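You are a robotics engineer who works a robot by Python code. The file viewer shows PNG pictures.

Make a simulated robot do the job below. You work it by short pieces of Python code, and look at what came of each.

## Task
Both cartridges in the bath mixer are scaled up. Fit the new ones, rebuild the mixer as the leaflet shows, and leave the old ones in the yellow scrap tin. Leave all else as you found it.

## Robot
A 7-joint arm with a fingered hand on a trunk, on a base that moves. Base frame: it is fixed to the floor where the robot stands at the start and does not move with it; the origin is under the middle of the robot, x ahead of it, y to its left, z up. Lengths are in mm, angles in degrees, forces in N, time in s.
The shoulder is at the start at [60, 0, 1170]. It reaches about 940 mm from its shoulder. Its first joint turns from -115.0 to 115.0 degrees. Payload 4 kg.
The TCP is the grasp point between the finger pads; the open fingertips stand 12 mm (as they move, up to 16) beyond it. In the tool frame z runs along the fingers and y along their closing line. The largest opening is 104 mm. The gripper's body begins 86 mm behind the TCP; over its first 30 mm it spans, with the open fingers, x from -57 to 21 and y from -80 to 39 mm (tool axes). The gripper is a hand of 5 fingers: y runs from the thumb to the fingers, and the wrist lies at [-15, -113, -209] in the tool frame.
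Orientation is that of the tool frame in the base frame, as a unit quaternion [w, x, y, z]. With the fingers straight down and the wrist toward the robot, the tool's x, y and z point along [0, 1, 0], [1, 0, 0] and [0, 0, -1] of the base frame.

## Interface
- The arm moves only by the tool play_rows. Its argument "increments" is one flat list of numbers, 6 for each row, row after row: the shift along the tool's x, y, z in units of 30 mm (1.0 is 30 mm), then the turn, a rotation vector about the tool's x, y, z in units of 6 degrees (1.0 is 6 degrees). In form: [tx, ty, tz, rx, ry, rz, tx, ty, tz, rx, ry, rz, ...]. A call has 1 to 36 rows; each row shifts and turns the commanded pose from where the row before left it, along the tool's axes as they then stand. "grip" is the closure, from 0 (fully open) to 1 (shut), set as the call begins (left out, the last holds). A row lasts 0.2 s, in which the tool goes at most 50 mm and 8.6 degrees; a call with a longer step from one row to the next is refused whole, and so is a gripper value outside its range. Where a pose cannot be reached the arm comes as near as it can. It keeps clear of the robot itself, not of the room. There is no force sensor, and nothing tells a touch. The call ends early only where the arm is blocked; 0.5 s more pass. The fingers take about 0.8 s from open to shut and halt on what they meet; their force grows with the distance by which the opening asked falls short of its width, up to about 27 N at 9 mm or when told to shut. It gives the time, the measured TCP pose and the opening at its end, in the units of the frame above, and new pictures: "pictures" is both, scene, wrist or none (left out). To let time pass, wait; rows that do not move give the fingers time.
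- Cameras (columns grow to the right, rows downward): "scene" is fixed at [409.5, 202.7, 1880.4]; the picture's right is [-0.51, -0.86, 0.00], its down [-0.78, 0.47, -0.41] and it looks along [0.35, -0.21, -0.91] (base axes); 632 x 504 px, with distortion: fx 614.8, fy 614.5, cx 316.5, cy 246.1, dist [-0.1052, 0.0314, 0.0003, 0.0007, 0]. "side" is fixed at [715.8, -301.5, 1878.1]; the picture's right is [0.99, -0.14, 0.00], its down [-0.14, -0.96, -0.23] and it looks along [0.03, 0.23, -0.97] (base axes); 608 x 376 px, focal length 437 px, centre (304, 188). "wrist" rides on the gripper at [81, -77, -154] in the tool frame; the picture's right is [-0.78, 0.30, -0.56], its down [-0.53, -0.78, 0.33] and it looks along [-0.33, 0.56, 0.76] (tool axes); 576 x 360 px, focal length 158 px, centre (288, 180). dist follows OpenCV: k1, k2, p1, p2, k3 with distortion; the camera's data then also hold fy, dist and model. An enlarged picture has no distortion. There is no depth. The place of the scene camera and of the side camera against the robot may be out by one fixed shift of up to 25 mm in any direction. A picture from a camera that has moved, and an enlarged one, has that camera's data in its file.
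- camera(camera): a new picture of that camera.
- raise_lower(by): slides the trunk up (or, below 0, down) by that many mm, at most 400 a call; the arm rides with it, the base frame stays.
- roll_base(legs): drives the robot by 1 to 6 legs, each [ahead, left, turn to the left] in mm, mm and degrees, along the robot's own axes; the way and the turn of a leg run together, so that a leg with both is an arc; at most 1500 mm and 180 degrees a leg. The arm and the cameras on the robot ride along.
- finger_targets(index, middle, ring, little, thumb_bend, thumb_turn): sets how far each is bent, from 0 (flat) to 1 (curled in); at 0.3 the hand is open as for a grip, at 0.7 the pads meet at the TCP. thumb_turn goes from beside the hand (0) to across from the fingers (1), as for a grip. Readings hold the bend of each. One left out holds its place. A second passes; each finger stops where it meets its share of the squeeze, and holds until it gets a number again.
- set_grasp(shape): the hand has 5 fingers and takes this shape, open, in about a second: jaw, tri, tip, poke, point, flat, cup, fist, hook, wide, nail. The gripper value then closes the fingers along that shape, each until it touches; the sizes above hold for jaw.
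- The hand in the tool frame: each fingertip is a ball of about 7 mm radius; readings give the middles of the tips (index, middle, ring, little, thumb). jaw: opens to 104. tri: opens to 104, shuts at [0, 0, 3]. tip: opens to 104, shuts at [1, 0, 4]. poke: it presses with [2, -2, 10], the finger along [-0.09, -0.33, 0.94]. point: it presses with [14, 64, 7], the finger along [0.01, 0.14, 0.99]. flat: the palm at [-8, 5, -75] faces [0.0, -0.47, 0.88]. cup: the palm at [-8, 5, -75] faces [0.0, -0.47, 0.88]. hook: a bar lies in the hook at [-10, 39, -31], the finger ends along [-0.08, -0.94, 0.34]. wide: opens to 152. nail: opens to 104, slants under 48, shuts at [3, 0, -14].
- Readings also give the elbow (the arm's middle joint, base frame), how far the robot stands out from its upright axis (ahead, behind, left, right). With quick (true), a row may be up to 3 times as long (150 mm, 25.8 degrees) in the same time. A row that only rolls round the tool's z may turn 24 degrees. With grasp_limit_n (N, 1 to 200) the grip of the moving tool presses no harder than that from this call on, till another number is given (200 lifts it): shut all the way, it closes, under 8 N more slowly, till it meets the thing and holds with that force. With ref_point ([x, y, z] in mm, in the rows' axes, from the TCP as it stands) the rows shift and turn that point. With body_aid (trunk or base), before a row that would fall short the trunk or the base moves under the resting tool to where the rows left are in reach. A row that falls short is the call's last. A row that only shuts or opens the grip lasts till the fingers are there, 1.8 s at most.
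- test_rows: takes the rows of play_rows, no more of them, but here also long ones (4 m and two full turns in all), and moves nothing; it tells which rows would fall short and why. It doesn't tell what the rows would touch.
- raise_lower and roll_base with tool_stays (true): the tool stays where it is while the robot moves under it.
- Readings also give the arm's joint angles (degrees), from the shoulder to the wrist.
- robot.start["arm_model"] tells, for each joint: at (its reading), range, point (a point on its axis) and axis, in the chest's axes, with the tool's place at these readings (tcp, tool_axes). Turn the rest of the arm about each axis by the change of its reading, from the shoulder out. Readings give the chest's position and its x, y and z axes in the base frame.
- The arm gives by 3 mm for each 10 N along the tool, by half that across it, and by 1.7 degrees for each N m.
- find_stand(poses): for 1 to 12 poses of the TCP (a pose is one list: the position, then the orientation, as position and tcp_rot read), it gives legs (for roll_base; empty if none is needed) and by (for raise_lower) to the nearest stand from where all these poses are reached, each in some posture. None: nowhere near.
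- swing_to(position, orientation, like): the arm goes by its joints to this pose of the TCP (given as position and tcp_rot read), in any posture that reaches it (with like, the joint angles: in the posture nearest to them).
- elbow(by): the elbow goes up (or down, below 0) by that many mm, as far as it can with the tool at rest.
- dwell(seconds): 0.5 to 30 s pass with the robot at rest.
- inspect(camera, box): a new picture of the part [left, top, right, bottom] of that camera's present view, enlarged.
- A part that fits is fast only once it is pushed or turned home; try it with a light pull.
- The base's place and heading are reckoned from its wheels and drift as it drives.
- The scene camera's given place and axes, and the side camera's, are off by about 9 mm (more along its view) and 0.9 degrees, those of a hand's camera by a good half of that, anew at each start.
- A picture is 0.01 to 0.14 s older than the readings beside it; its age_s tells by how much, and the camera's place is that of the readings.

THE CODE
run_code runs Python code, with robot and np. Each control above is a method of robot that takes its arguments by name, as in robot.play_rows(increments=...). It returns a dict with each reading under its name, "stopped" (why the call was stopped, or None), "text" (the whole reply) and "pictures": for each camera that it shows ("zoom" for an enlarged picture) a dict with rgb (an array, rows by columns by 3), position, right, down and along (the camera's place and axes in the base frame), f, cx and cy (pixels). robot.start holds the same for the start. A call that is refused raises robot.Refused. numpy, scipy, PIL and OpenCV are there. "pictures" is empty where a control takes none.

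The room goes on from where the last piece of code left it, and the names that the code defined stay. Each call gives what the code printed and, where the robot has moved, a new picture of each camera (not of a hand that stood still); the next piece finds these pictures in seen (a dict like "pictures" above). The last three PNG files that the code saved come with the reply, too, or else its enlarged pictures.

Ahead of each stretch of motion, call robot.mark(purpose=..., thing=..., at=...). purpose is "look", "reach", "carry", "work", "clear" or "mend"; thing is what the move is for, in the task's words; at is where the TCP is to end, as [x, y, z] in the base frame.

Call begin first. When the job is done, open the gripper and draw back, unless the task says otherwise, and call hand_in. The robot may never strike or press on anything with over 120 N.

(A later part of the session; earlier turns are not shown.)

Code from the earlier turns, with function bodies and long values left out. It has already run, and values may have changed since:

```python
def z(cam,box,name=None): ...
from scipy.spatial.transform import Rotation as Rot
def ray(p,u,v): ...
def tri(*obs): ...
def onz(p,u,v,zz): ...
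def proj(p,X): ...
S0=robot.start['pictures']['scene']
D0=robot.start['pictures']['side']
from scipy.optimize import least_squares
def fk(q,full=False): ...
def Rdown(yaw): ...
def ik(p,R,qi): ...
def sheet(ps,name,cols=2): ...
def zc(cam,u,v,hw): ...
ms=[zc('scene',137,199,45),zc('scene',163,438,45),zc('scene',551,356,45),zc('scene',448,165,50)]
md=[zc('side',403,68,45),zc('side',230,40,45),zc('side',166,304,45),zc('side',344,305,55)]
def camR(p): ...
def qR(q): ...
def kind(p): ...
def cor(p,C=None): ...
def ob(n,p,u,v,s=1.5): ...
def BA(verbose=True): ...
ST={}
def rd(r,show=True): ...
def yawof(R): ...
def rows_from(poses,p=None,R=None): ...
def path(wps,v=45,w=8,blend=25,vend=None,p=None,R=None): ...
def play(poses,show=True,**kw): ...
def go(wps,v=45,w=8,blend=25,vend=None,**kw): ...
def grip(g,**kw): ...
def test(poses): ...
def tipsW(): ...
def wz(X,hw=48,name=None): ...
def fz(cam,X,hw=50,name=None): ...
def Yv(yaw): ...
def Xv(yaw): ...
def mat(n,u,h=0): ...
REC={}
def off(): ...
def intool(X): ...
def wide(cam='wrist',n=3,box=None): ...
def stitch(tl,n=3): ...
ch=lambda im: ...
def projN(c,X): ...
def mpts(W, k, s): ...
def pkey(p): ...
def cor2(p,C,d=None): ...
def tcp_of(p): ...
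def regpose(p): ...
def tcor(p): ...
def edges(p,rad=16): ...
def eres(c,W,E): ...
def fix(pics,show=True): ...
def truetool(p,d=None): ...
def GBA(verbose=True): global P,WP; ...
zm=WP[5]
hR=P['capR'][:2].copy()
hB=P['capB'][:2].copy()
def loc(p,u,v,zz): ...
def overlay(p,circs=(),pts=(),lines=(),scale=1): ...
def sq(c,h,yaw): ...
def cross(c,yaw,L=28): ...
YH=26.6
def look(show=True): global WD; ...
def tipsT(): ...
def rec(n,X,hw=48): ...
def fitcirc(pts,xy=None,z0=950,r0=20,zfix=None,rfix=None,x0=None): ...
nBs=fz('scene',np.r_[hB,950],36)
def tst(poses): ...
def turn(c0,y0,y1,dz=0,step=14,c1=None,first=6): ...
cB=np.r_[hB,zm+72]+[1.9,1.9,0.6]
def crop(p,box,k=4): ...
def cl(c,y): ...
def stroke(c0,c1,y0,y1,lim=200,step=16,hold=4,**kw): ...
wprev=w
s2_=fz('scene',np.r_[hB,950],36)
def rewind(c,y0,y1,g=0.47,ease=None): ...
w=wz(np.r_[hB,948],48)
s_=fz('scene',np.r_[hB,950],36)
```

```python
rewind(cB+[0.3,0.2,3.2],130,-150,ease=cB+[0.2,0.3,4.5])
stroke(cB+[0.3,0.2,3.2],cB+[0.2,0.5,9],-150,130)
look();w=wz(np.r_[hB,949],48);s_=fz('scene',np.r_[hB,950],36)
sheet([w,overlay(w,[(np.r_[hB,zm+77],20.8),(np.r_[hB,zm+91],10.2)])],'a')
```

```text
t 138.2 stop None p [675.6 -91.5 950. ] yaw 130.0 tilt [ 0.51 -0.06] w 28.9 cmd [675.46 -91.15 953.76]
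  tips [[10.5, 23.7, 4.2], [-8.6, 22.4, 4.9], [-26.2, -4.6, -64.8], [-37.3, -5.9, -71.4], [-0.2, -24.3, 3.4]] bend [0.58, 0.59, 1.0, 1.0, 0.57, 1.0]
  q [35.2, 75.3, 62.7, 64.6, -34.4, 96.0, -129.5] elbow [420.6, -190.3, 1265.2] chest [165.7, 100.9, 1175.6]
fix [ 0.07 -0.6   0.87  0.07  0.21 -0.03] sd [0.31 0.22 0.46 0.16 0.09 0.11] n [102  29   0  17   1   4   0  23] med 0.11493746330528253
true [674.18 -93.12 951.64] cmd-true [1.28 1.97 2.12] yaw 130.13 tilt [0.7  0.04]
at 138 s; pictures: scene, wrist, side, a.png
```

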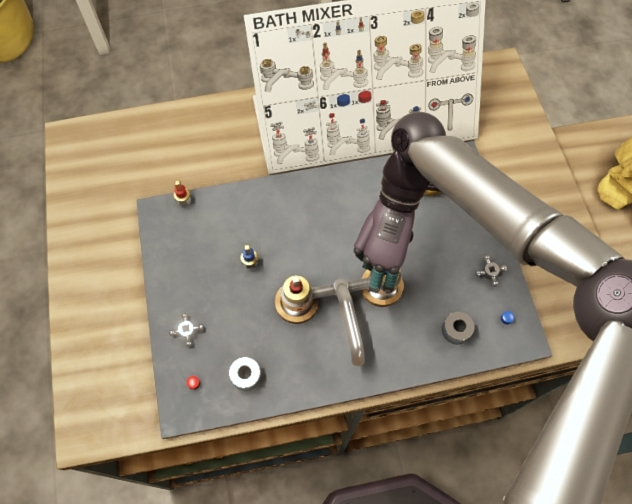

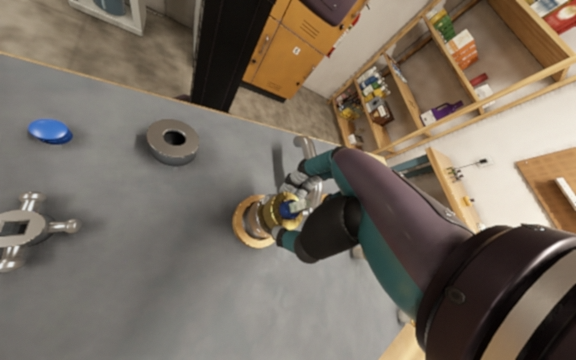

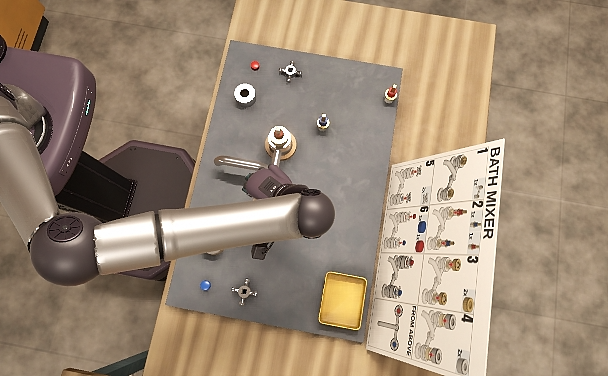

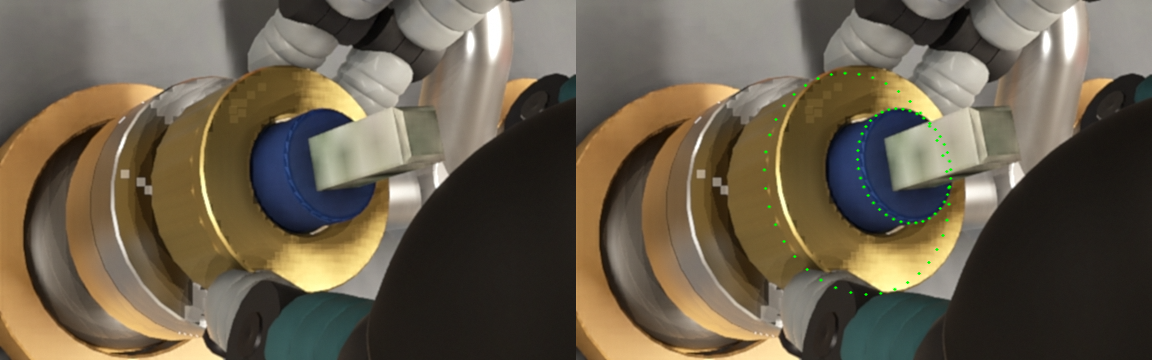

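```python
rewind(cB+[0.3,0.2,4.4],130,-150,ease=cB+[0.2,0.3,6])
stroke(cB+[0.3,0.2,4.4],cB+[0.0,0.3,10.4],-150,130)
look();w=wz(np.r_[hB,950],48)
sheet([w,overlay(w,[(np.r_[hB,zm+77],20.8),(np.r_[hB,zm+91],10.2)])],'a')
```

```text
t 149.8 stop None p [673.2 -92.8 953.8] yaw 129.4 tilt [ 0.29 -0.14] w 28.8 cmd [675.26 -91.35 955.16]
  tips [[9.0, 22.8, 4.0], [-8.7, 22.8, 3.6], [-25.8, -4.1, -66.1], [-37.0, -5.7, -70.6], [0.7, -25.2, 3.4]] bend [0.58, 0.58, 1.0, 1.0, 0.56, 1.0]
  q [35.6, 75.6, 64.0, 64.7, -35.3, 96.4, -128.3] elbow [419.7, -192.9, 1261.9] chest [165.4, 99.1, 1174.3]
fix [ 0.05 -1.1  -0.42  0.06  0.26  0.05] sd [0.33 0.22 0.43 0.15 0.09 0.1 ] n [104  31   0  17   2   4   0  23] med 0.11641668824729079
true [673.46 -94.36 954.84] cmd-true [1.79 3.01 0.33] yaw 129.62 tilt [0.43 0.1 ]
at 150 s; pictures: scene, wrist, side, a.png
```

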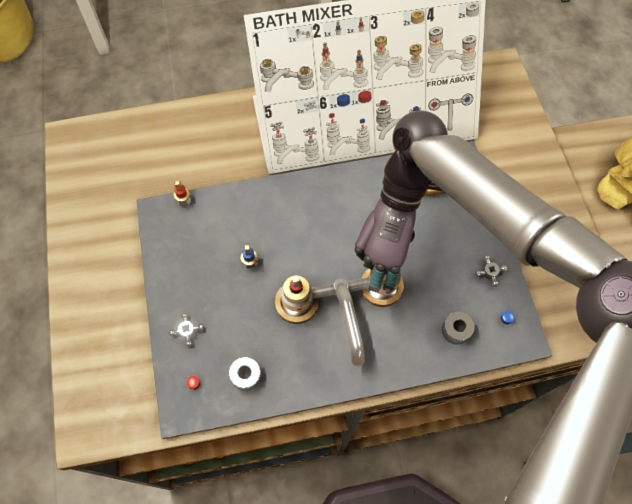

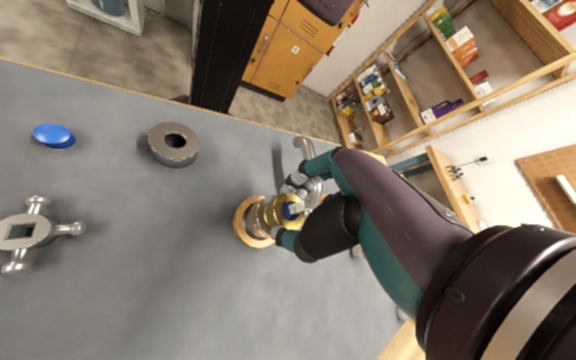

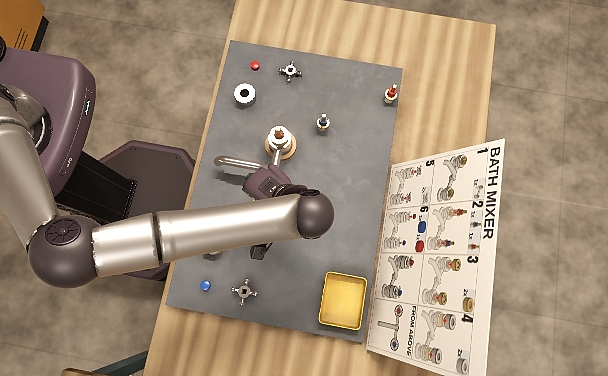

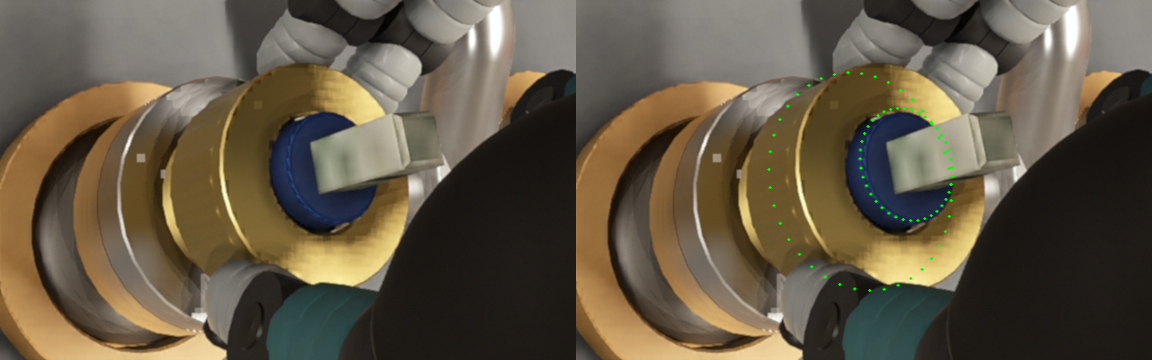

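```python
c=ST['cp']
robot.mark(purpose='carry',thing='blue nut',at=mat(-10,-255,15).tolist())
go([(c+[0,0,58],None)],v=11,vend=11,grasp_limit_n=15,grip=1.0)
w=rec('nutB_up',ST['p']-[0,0,30],64)
sheet([w,fz('scene',np.r_[hB,975],42),fz('side',np.r_[hB,975],42)],'a')
```

```text
t 151.4 stop None p [ 673.2  -93.3 1012.5] yaw 129.4 tilt [ 0.29 -0.14] w 31.6 cmd [ 675.26  -91.35 1013.16]
  tips [[9.0, 22.8, 4.0], [-8.7, 22.8, 3.6], [-25.8, -4.1, -66.1], [-37.0, -5.7, -70.6], [-0.4, -26.1, 3.7]] bend [0.58, 0.58, 1.0, 1.0, 0.55, 1.0]
  q [36.3, 71.0, 67.1, 64.2, -32.8, 101.4, -126.5] elbow [413.1, -189.7, 1286.8] chest [165.3, 100.0, 1175.9]
fix [ 2.12 -0.79  0.08  0.16  0.14 -0.08] sd [0.51 0.36 0.16 0.09 0.11 0.04] n [109  48  23   0   5   5   1  23] med 0.12466697063701718
true [ 673.14  -94.98 1013.11] cmd-true [2.12 3.63 0.06] yaw 129.54 tilt [0.47 0.06]
at 151 s; pictures: scene, wrist, side, a.png
```

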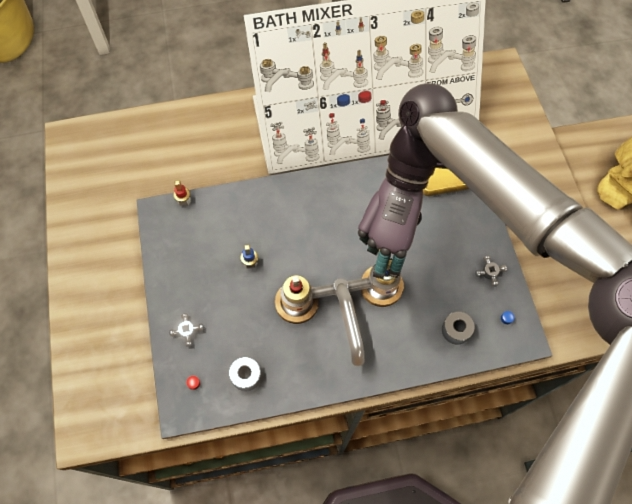

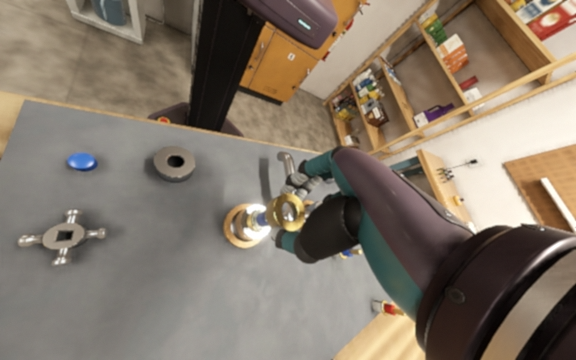

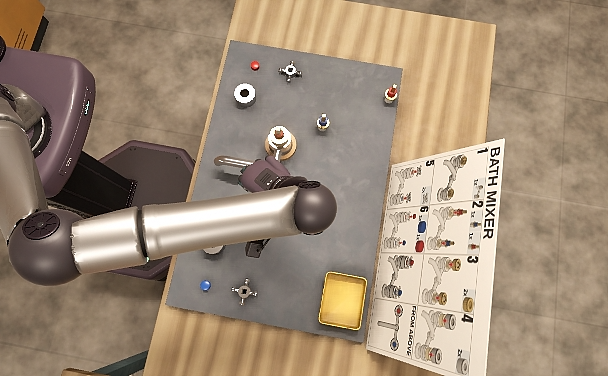

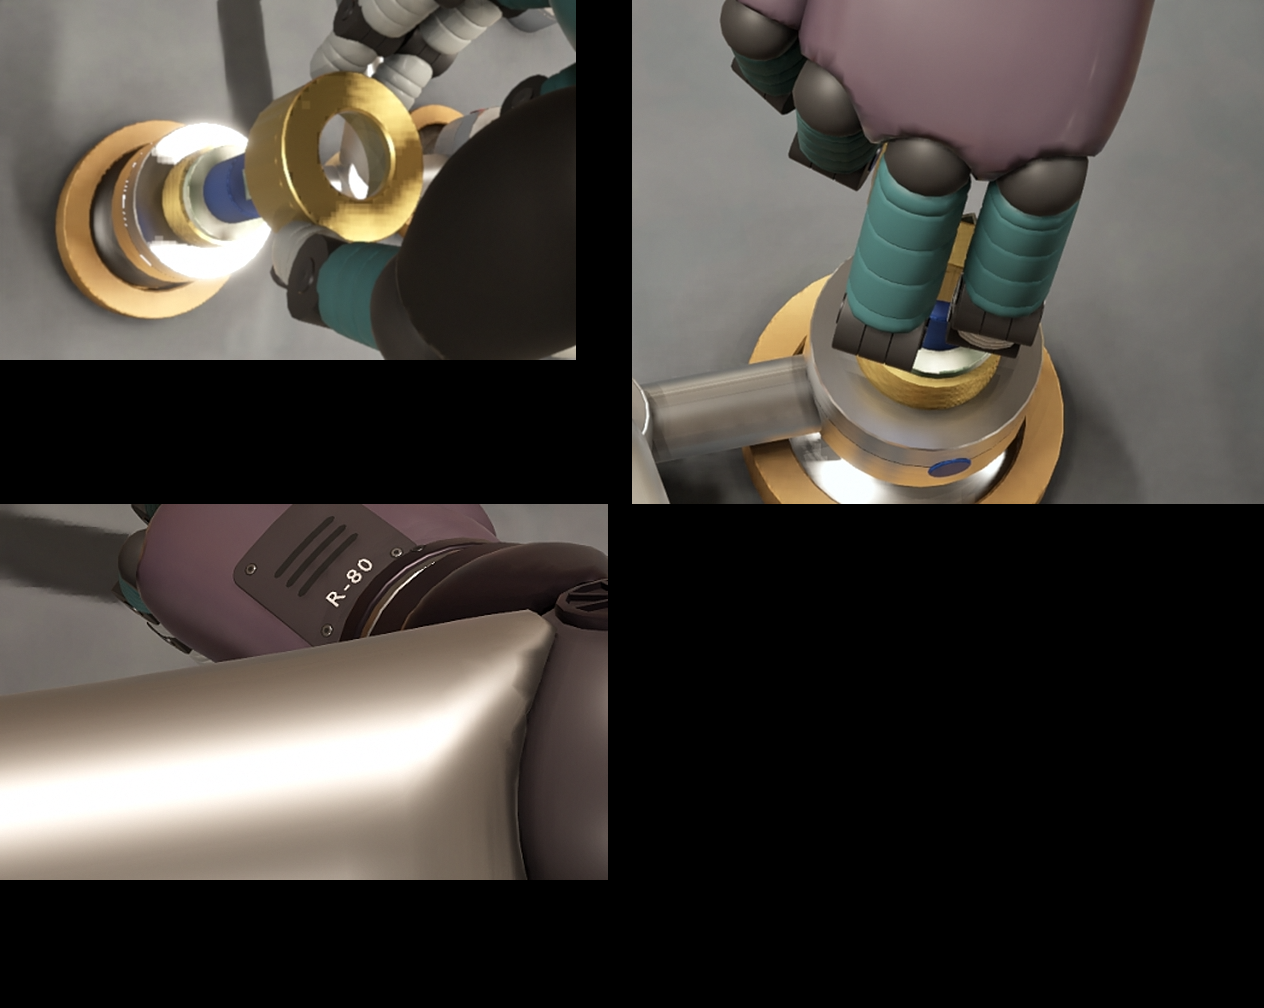

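```python
def fitpose(picks,c0,zs=3,ts=10,extra=None):
    """picks: (pic,u,v,r,dz): a point on the circle of radius r that lies dz along the part's axis from its origin"""
    def un(x): return x[:3],Rot.from_rotvec(np.radians([x[3],x[4],0])).as_matrix()
    rays=[ray(tcor(p),u+.5,v+.5) for p,u,v,r,dz in picks]
    def f(x):
        c,R=un(x);n=R[:,2];out=[]
        for (o,d),(p,u,v,r,dz) in zip(rays,picks):
            cc=c+n*dz;X=o+d*((cc-o)@n)/(d@n);out.append((np.linalg.norm(X-cc)-r)/.25)
        return out+[(x[2]-c0[2])/zs,x[3]/ts,x[4]/ts]
    s=least_squares(f,np.r_[c0,0,0]);c,R=un(s.x);sd=np.sqrt(np.diag(np.linalg.inv(s.jac.T@s.jac)))
    print('centre',c,'h %.1f'%(c[2]-zm),'in tool',ST['tR'].T@(c-ST['tp']),'tilt',s.x[3:],'axis in tool (deg)',np.degrees(ST['tR'].T@R[:,2])[:2],'sd',sd,'res',np.round(s.fun[:-3]*.25,2))
    return c,R
w=wz(ST['p']-[0,0,3],32)
sheet([crop(w,(0,0,576,360),2)],'a',1)
```

```text
at 151 s; pictures: a.png
```

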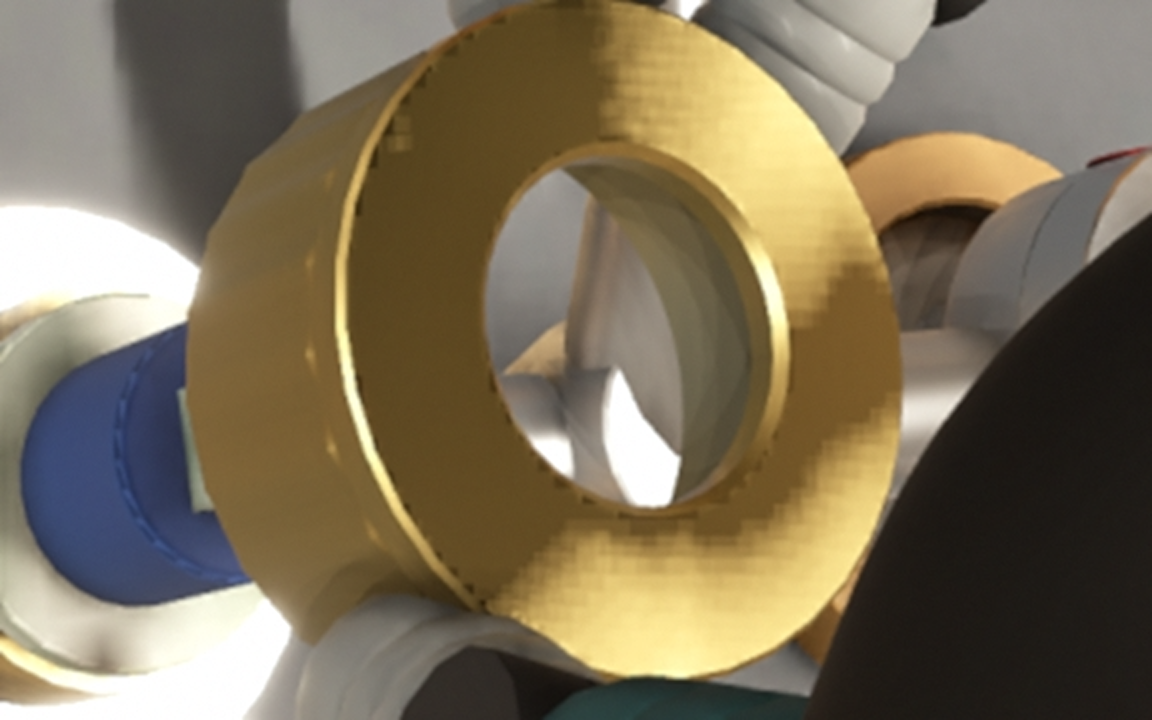

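```python
def pk(p,pts,r,dz,k=2): return [(p,(u+.5)/k-.5,(v+.5)/k-.5,r,dz) for u,v in pts]
c,R=fitpose(pk(w,[(337,300),(365,145),(440,45),(700,25),(850,170),(901,380),(870,560),(760,655),(390,500),(470,605)],20.8,0)+pk(w,[(188,340),(212,228),(210,500),(250,165),(290,625)],20.8,-18.6),ST['tp']+[0,0,5])
```

```text
centre [ 673.99  -96.22 1019.85] h 147.7 in tool [ 0.1  -1.45 -6.75] tilt [-0.63 -0.73] axis in tool (deg) [-0.1   1.35] sd [0.13 0.31 0.49 0.49 0.68] res [-0.05  0.   -0.07 -0.09  0.25 -0.33  0.43 -0.34 -0.01  0.04 -0.03  0.06
  0.15 -0.03 -0.01]
at 151 s; pictures: none, as the robot has not moved
```

```python
t=mat(-10,-255,12.6)+[3.3,2.2,0.8]
c=ST['cp']
go([(np.r_[(c[:2]*.35+t[:2]*.65),1005],70),(t+[0,0,45],YH),(t,YH)],vend=6,blend=35,w=8.5)
w2=rec('nutB_put',ST['p']-[0,0,3],48);print('height of TCP over mat',ST['tp'][2]-zm)
oBs=fz('scene',np.r_[hB,950],30);oBd=fz('side',np.r_[hB,950],26)
sheet([w2,fz('scene',ST['p'],36),oBd,oBs],'a')
```

```text
t 155.0 stop None p [ 628.9 -187.1  885.9] yaw 26.2 tilt [ 0.45 -0.14] w 32.7 cmd [ 632.71 -187.12  885.56]
  tips [[8.5, 21.0, 4.2], [-8.7, 22.8, 3.6], [-25.8, -4.1, -66.1], [-37.0, -5.7, -70.6], [-0.4, -26.1, 3.7]] bend [0.59, 0.58, 1.0, 1.0, 0.55, 1.0]
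  q [64.1, 66.0, 50.1, 97.0, -18.0, 24.5, -68.1] elbow [264.2, -238.0, 1317.4] chest [164.5, 98.0, 1174.2]
fix [-1.49 -1.21 -0.23  0.04 -0.16 -0.09] sd [0.1  0.22 0.13 0.06 0.05 0.03] n [48 41 50  0  0  6 18 23] med 0.10748558238171718
true [ 628.13 -189.52  886.78] cmd-true [ 4.57  2.4  -1.21] yaw 26.35 tilt [ 0.24 -0.24]
height of TCP over mat 14.614549604946774
at 155 s; pictures: scene, wrist, side, a.png
```

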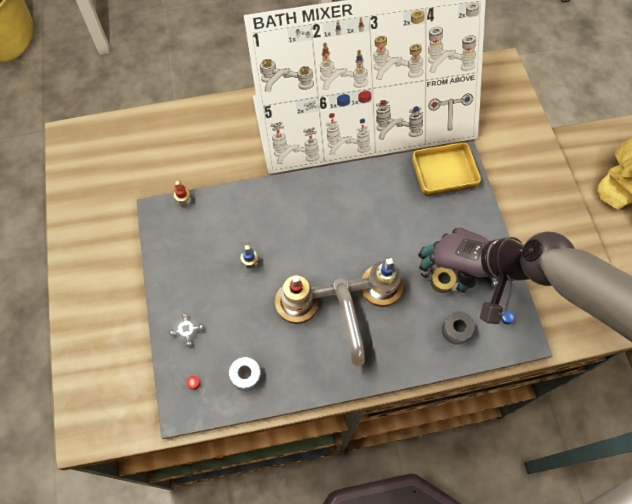

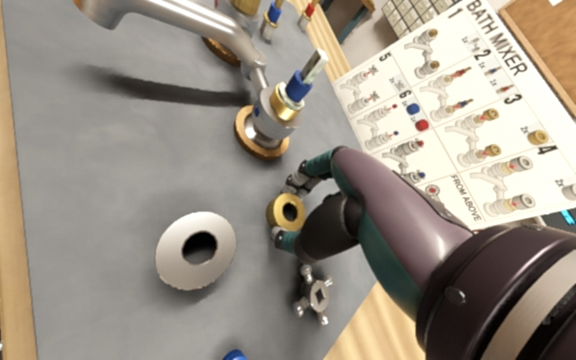

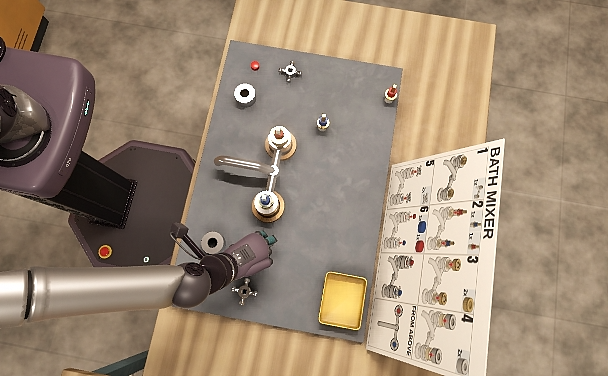

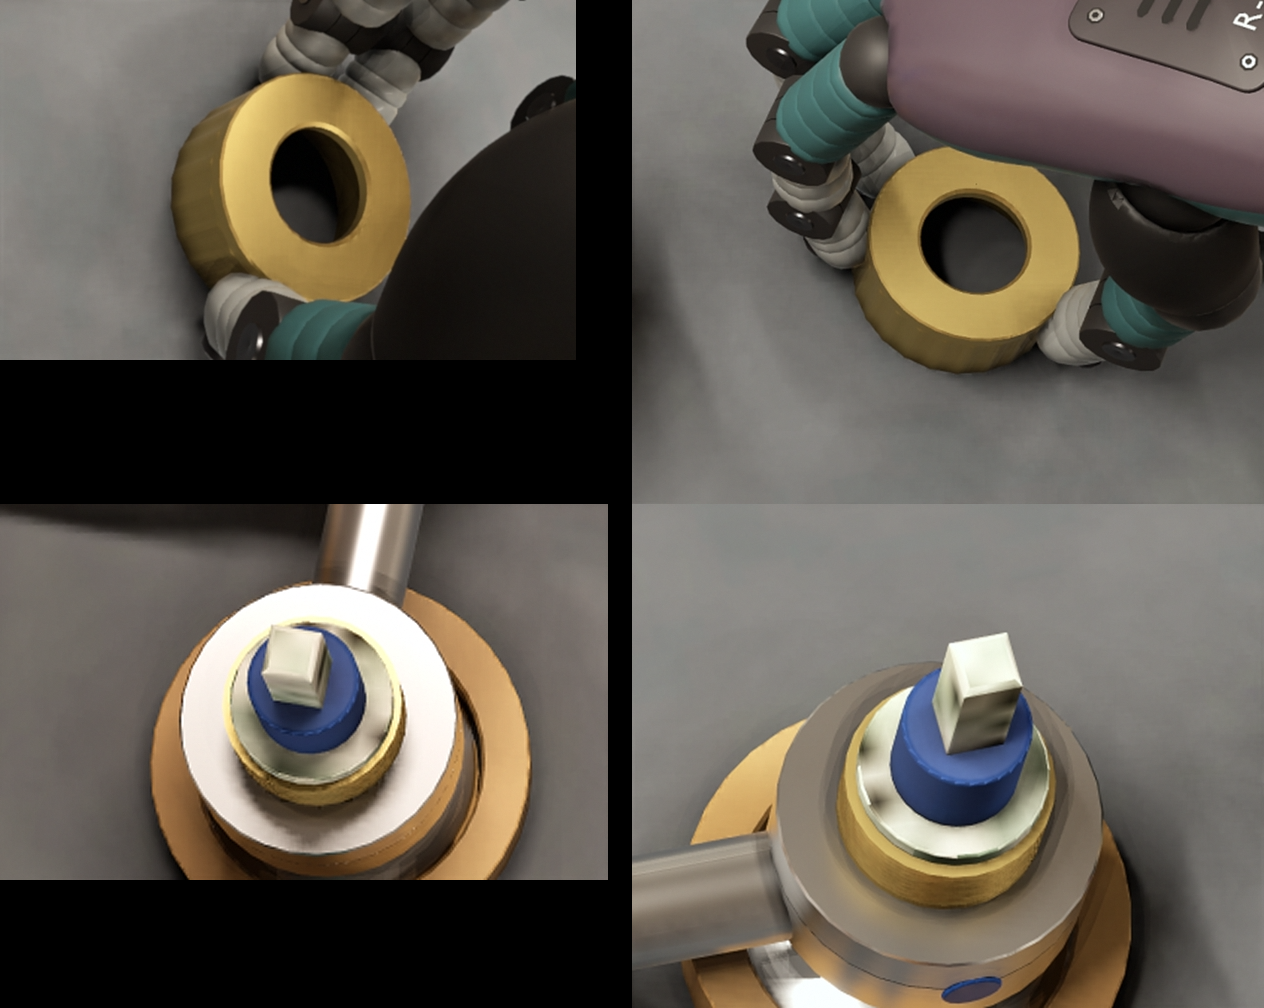

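```python
play([(ST['cp']-[0,0,2],ST['cR'])],show=False)
robot.mark(purpose='clear',thing='blue nut',at=(ST['cp']+[0,0,40]).tolist())
grip(0.47)
REC['nutB_put']['wopen']=wz(ST['p']-[0,0,3],48);REC['nutB_put']['cp']=ST['cp'].copy()
hB2=np.array([673.6,-93.8])
tg=np.r_[hB2,zm+87.5]-0.8*Yv(YH);t=tg+[3.3,1.8,0.2]
robot.mark(purpose='reach',thing='old blue cartridge',at=tg.tolist())
c=ST['cp']
go([(c+[0,0,80],None),(np.r_[c[:2]*.65+t[:2]*.35,1015],None),(t+[0,0,58],None),(t,None)],blend=25,vend=7)
o=look();w0=wz(np.r_[hB,958],48)
err=tg-ST['tp'];print('err',err,ST['tR'].T@err)
sheet([REC['nutB_put']['wopen'],overlay(w0,[(np.r_[hB2,zm+91],10.2)],tipsT())],'a')
```

```text
t 157.1 stop None p [ 630.4 -189.1  883. ] yaw 26.1 tilt [0.41 0.01] w 44.1 cmd [ 632.71 -187.12  883.56]
  tips [[8.5, 28.8, 2.7], [-8.7, 28.1, 2.8], [-25.2, -7.0, -58.5], [-36.9, -7.6, -65.3], [0.9, -24.9, 1.9]] bend [0.54, 0.55, 0.97, 0.98, 0.55, 1.0]
  q [63.8, 66.3, 49.7, 96.8, -18.1, 24.4, -68.1] elbow [263.5, -235.8, 1317.3] chest [164.1, 97.8, 1174.1]
t 160.0 stop None p [674.6 -93.8 959.1] yaw 26.2 tilt [ 0.51 -0.05] w 56.5 cmd [676.18 -92.36 959.86]
  tips [[9.5, 34.7, 5.3], [-8.5, 35.5, 3.9], [-25.4, -6.9, -54.5], [-35.2, -8.5, -63.1], [0.2, -35.9, 2.4]] bend [0.48, 0.49, 0.95, 0.96, 0.48, 1.0]
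  q [53.8, 52.4, 51.8, 104.2, -13.4, 20.4, -54.5] elbow [305.3, -184.2, 1388.7] chest [164.9, 98.2, 1174.1]
fix [-0.7  -0.49  0.15  0.06 -0.03  0.01] sd [0.17 0.32 0.15 0.04 0.04 0.02] n [ 89  62  36 108   9   0  11  23] med 0.11203768786637865
true [672.87 -95.76 960.12] cmd-true [ 3.31  3.4  -0.25] yaw 26.38 tilt [ 0.32 -0.1 ]
err [ 0.01  1.6  -0.45] [1.42 0.72 0.46]
at 160 s; pictures: scene, wrist, side, a.png
```

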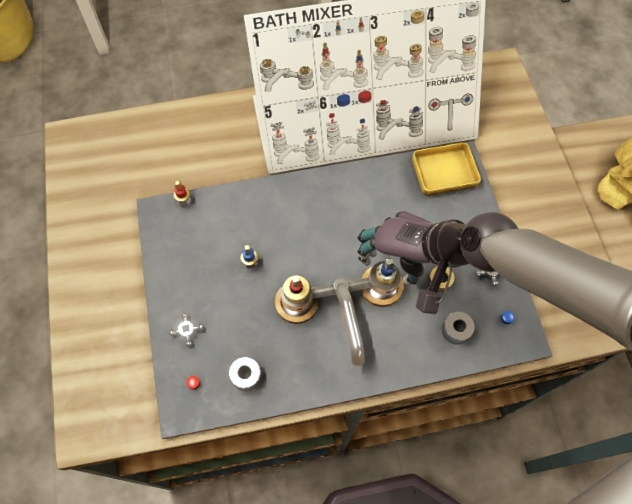

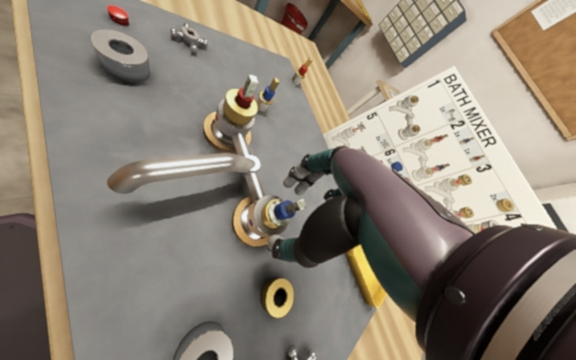

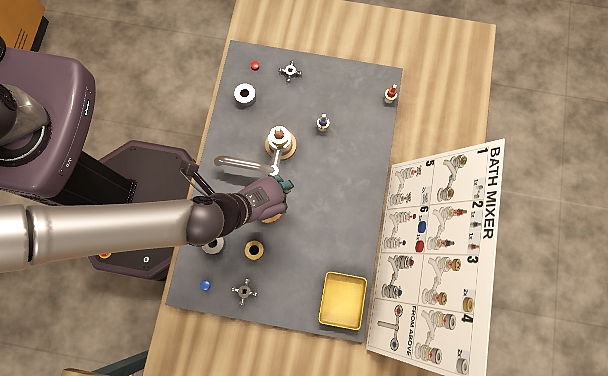

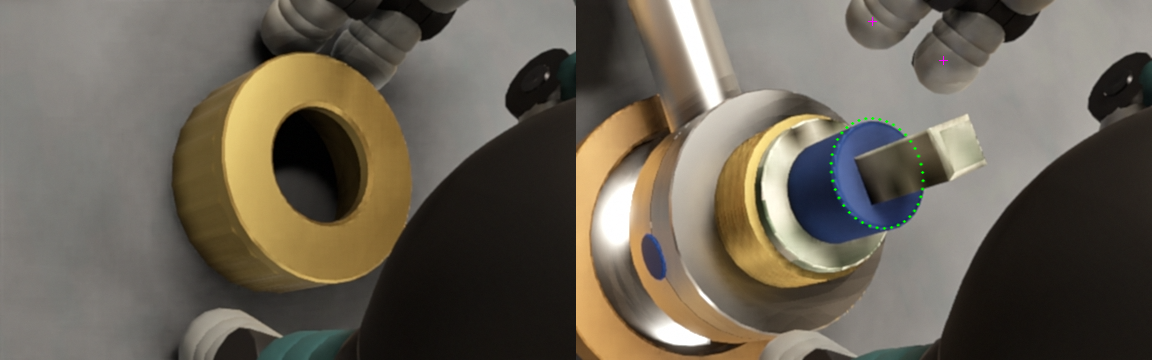

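```python
play([(ST['cp']+err*[1,1,.5],ST['cR'])]*5,grip=1.0,grasp_limit_n=15)
wg=rec('oldB',np.r_[hB,958],48)
robot.mark(purpose='work',thing='old blue cartridge',at=(ST['cp']+[0,0,45]).tolist())
go([(ST['cp']+[0,0,45],None)],v=7,vend=7)
w=rec('oldB_up',ST['p']-[0,0,25],48)
sheet([wg,w,fz('scene',np.r_[hB,965],42)],'a')
```

```text
t 161.6 stop None p [675.5 -92.9 959.9] yaw 26.1 tilt [ 0.35 -0.08] w 17.2 cmd [676.2  -90.76 959.64]
  tips [[8.9, 11.9, 3.9], [-8.9, 16.5, 4.1], [-25.4, -6.9, -54.5], [-35.2, -8.5, -63.1], [-0.3, -18.8, 3.2]] bend [0.66, 0.63, 0.95, 0.96, 0.62, 1.0]
  q [53.5, 52.4, 51.6, 104.2, -13.4, 20.2, -54.4] elbow [303.5, -181.0, 1386.9] chest [165.0, 98.4, 1174.1]
fix [-1.07  0.21 -0.14  0.08  0.01  0.05] sd [0.17 0.29 0.15 0.04 0.04 0.02] n [ 88  63  36 107   9   4  11  23] med 0.11493240197594037
true [673.66 -94.51 959.49] cmd-true [2.54 3.75 0.15] yaw 26.37 tilt [ 0.28 -0.14]
t 163.7 stop None p [ 674.1  -92.2 1003.2] yaw 26.1 tilt [ 0.35 -0.08] w 12.1 cmd [ 676.2   -90.76 1004.64]
  tips [[8.9, 11.9, 3.9], [-8.3, 11.5, 2.9], [-25.2, -5.6, -65.1], [-36.5, -6.0, -69.8], [0.2, -15.4, 1.8]] bend [0.66, 0.67, 1.0, 1.0, 0.65, 1.0]
  q [56.1, 47.3, 55.6, 104.0, -11.1, 25.2, -53.2] elbow [289.7, -168.3, 1416.3] chest [164.9, 98.3, 1174.1]
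fix [-1.11 -0.91 -0.06 -0.   -0.03  0.05] sd [0.19 0.34 0.16 0.04 0.04 0.02] n [110  54  45 149  10   5  12  23] med 0.10916398342730127
true [ 672.65  -94.46 1004.02] cmd-true [3.55 3.69 0.62] yaw 26.35 tilt [ 0.28 -0.12]
at 164 s; pictures: scene, wrist, side, a.png
```

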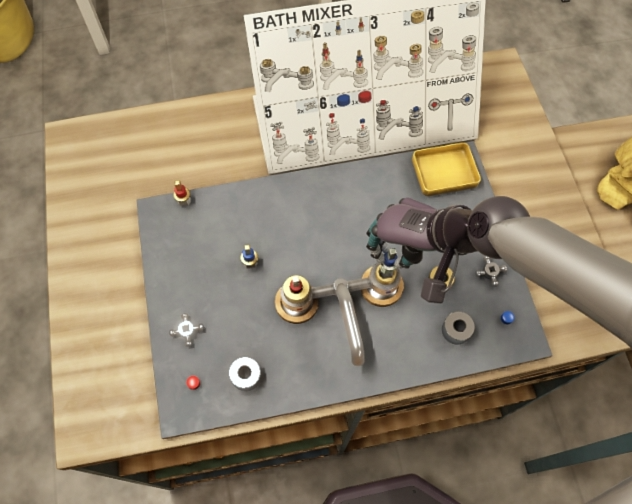

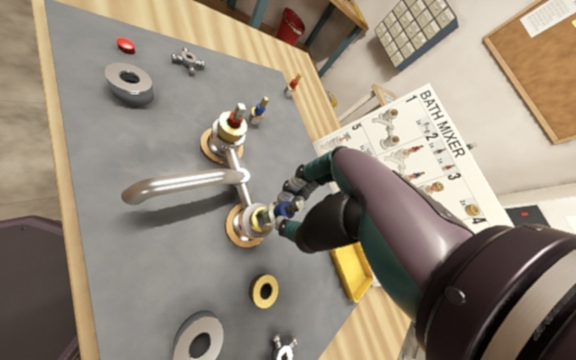

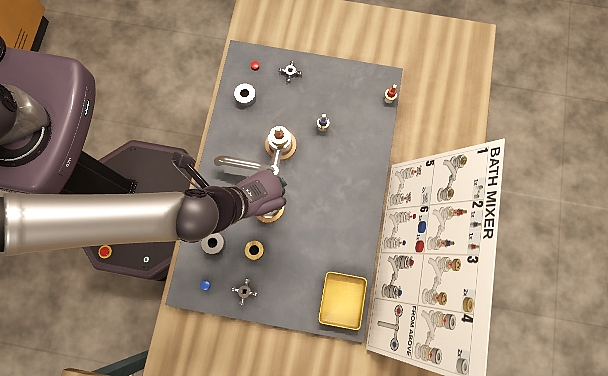

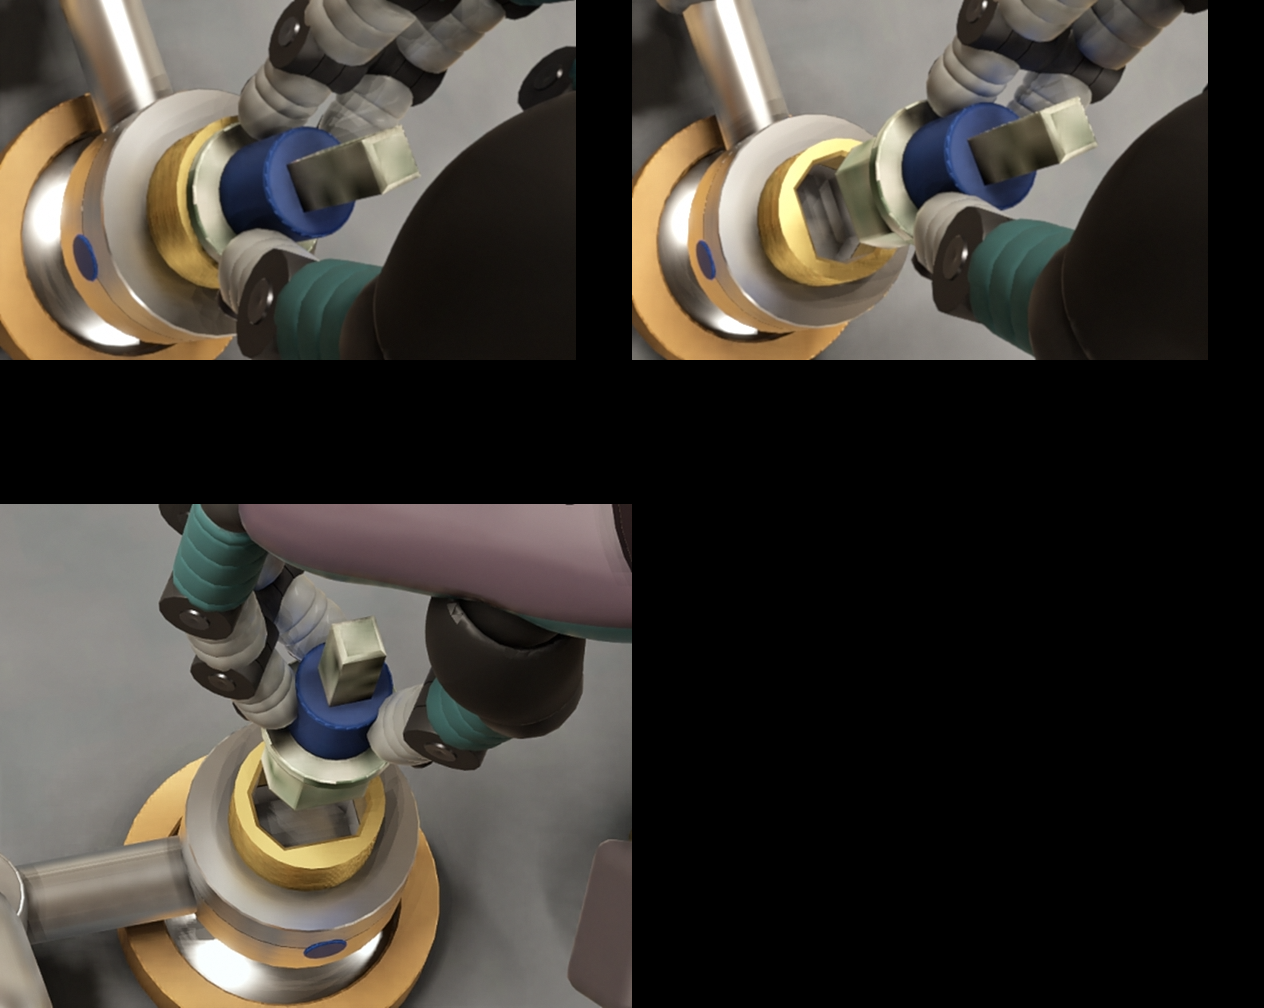

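```python
tS=ms[3];tD=md[3]
# rim corners (middle of each rounded corner)
pairs=[((735-632,677-504),(1011-608,450-376)),((1068-632,626-504),(982-608,674-376)),((1146-632,862-504),(802-608,643-376)),((808-632,918-504),(836-608,419-376))]
C4=np.array([tri((cor(tS),*a),(cor(tD),*b))[0] for a,b in pairs])
NV=Yv(-18.4);UV=Xv(-18.4)
def nuh(X): d=np.array(X)-np.r_[hR,zm];return np.array([d@NV,d@UV,d[2]])
for X in C4: print(nuh(X))
TIN=C4.mean(0);print('tin',TIN,nuh(TIN))
for a,b in [((244,14),(505,139)),((269,173),(392,164)),((478,141),(367,350))]:
    X,e=tri((cor(S0),*a),(cor(D0),*b));print('leaflet',nuh(X),e[0])
```

```text
[ 241.58 -273.1    28.31]
[ 242.56 -378.06   24.92]
[ 158.84 -378.41   21.29]
[ 157.6  -273.12   25.63]
tin [ 807.75 -323.18  897.2 ] [ 200.14 -325.67   25.04]
leaflet [419.63   2.35 254.72] 0.5058776287538798
leaflet [266.01   2.7    0.7 ] 0.809897582383497
leaflet [ 271.65 -421.46  -20.85] 1.6652819979486877
at 164 s; pictures: none, as the robot has not moved
```

```python
t=mat(196,-302,46.5)+[3.5,3,0.5]
robot.mark(purpose='carry',thing='old blue cartridge',at=t.tolist())
c=ST['cp']
go([(np.r_[(c[:2]*.5+t[:2]*.5),1005],10),(t+[0,0,55],0),(t,0)],vend=6,blend=35)
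look();print('height',ST['tp'][2]-zm)
kBs=fz('scene',np.r_[hB,943],26);kBd=fz('side',np.r_[hB,943],20)
sheet([wz(ST['p']-[0,0,20],56),fz('scene',ST['p']-[0,0,20],42),kBd,kBs],'a')
```

```text
t 166.6 stop None p [ 811.3 -301.3  920.1] yaw -0.4 tilt [-0.   -0.32] w 12.1 cmd [ 814.79 -296.41  919.16]
  tips [[8.9, 11.9, 3.9], [-8.3, 11.5, 2.9], [-25.2, -5.6, -65.1], [-37.1, -5.6, -70.5], [0.6, -13.9, 3.1]] bend [0.66, 0.66, 1.0, 1.0, 0.65, 1.0]
  q [37.9, 71.7, 37.5, 55.7, -14.3, 30.9, -40.3] elbow [405.2, -194.5, 1281.9] chest [165.7, 98.5, 1174.7]
fix [-0.45 -0.67  0.43 -0.06  0.04  0.07] sd [1.21 1.68 1.68 0.22 0.27 0.19] n [ 0  9 27  0  0  0  0  0] med 0.11400552497774566
true [ 809.78 -302.41  920.14] cmd-true [ 5.01  6.   -0.97] yaw -0.19 tilt [-0.18 -0.3 ]
height 47.97061365327272
at 167 s; pictures: scene, wrist, side, a.png
```

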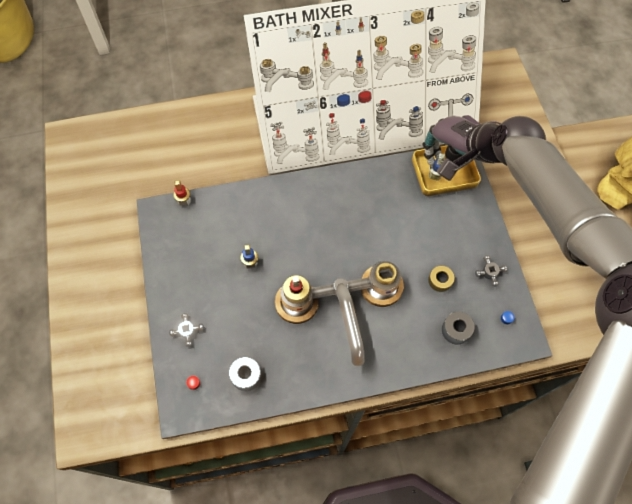

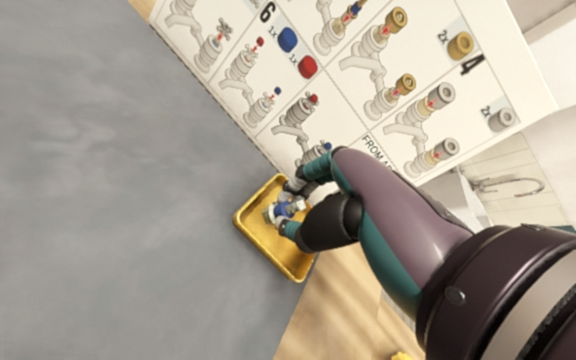

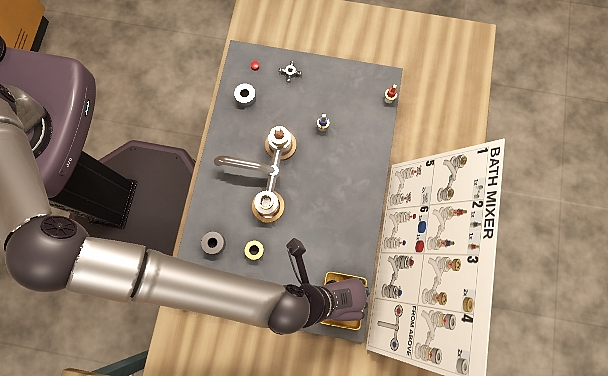

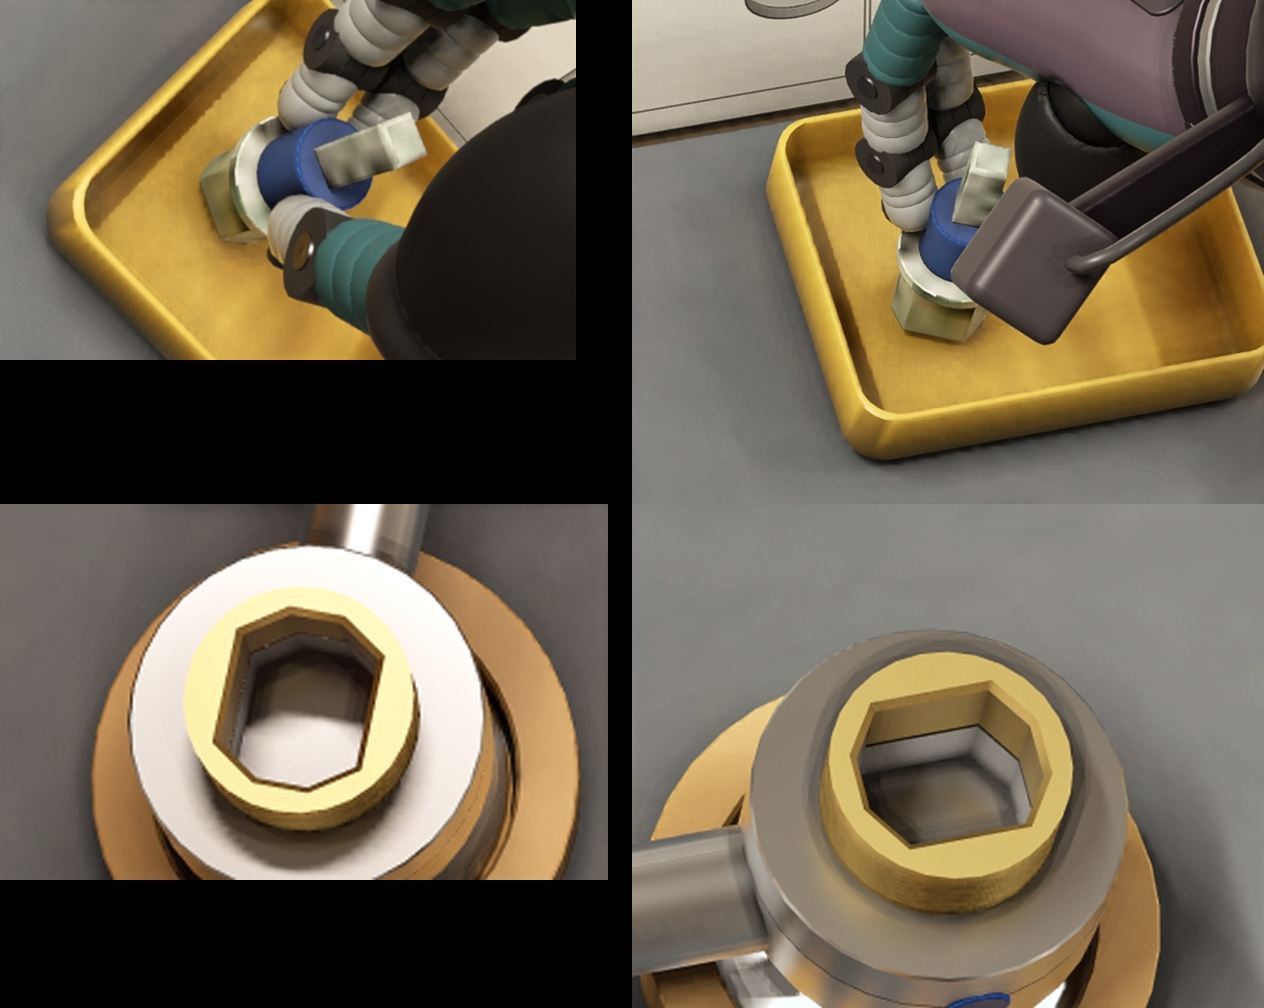

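```python
play([(ST['cp']-[0,0,1.3],ST['cR']),(ST['cp']-[0,0,2.6],ST['cR'])],grip=1.0,grasp_limit_n=5)
robot.mark(purpose='clear',thing='old blue cartridge',at=(ST['cp']+[0,0,60]).tolist())
play([(ST['cp'],ST['cR'])]*3,grip=0.47)
w=wz(ST['p']-[0,0,20],56)
sheet([w,fz('scene',ST['p']-[0,0,20],42)],'a')
vB=[loc(kBs,u-632,v-504,zm+70.8) for u,v in [(868,704),(992,681),(1035,717),(1052,773),(1036,826),(909,848),(867,811),(850,755)]]
vB2=[loc(kBd,u,v-504,zm+70.8) for u,v in [(385,657),(364,768),(309,792),(254,782),(213,741),(236,629),(291,606),(346,616)]]
for v in (vB,vB2):
    v=np.array(v);cc=v.mean(0);print(cc,[(round(np.linalg.norm(a-cc),1),round(np.degrees(np.arctan2(*(a-cc)[1::-1])),1)) for a in v])
print('boss',fitcirc([(kBs,829-632,765-504),(kBs,950-632,652-504),(kBs,1073-632,765-504),(kBs,950-632,878-504),(kBd,184,700-504),(kBd,300,587-504),(kBd,414,700-504),(kBd,300,813-504)],None,943,16))
```

```text
t 167.7 stop None p [ 812.6 -301.1  917.9] yaw -0.4 tilt [-0.08 -0.4 ] w 14.5 cmd [ 814.79 -296.41  916.56]
  tips [[9.6, 11.9, 3.2], [-9.1, 11.0, 2.6], [-25.2, -5.6, -65.1], [-37.1, -5.6, -70.5], [0.0, -16.2, 2.2]] bend [0.66, 0.67, 1.0, 1.0, 0.64, 1.0]
  q [37.7, 71.9, 37.4, 55.4, -14.3, 30.8, -40.2] elbow [406.8, -195.4, 1283.4] chest [165.2, 98.7, 1174.7]
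t 169.5 stop None p [ 811.8 -298.3  916.2] yaw -0.4 tilt [-0.   -0.32] w 55.3 cmd [ 814.79 -296.41  916.56]
  tips [[8.4, 34.4, 3.8], [-9.2, 34.1, 3.8], [-24.1, -7.2, -56.5], [-37.3, -8.2, -62.0], [-0.2, -35.8, 3.0]] bend [0.49, 0.49, 0.95, 0.96, 0.48, 1.0]
  q [37.8, 71.9, 37.4, 55.7, -14.3, 30.6, -40.3] elbow [405.8, -194.0, 1282.8] chest [165.7, 98.5, 1174.7]
[672.7  -93.59 942.96] [(np.float64(14.0), np.float64(21.1)), (np.float64(13.7), np.float64(-56.9)), (np.float64(13.6), np.float64(-89.5)), (np.float64(13.7), np.float64(-125.3)), (np.float64(14.2), np.float64(-159.1)), (np.float64(13.7), np.float64(122.6)), (np.float64(13.6), np.float64(90.2)), (np.float64(13.7), np.float64(54.5))]
[672.73 -93.95 942.96] [(np.float64(13.5), np.float64(18.7)), (np.float64(13.8), np.float64(-55.2)), (np.float64(13.7), np.float64(-91.4)), (np.float64(13.7), np.float64(-125.4)), (np.float64(13.7), np.float64(-161.3)), (np.float64(13.8), np.float64(124.5)), (np.float64(13.7), np.float64(88.4)), (np.float64(13.7), np.float64(54.1))]
boss (16.5, 70.21, array([672.71, -93.84]), array([ 0.2 ,  0.06, -0.11, -0.09,  0.09, -0.1 , -0.17,  0.12]))
at 170 s; pictures: scene, wrist, side, a.png
```

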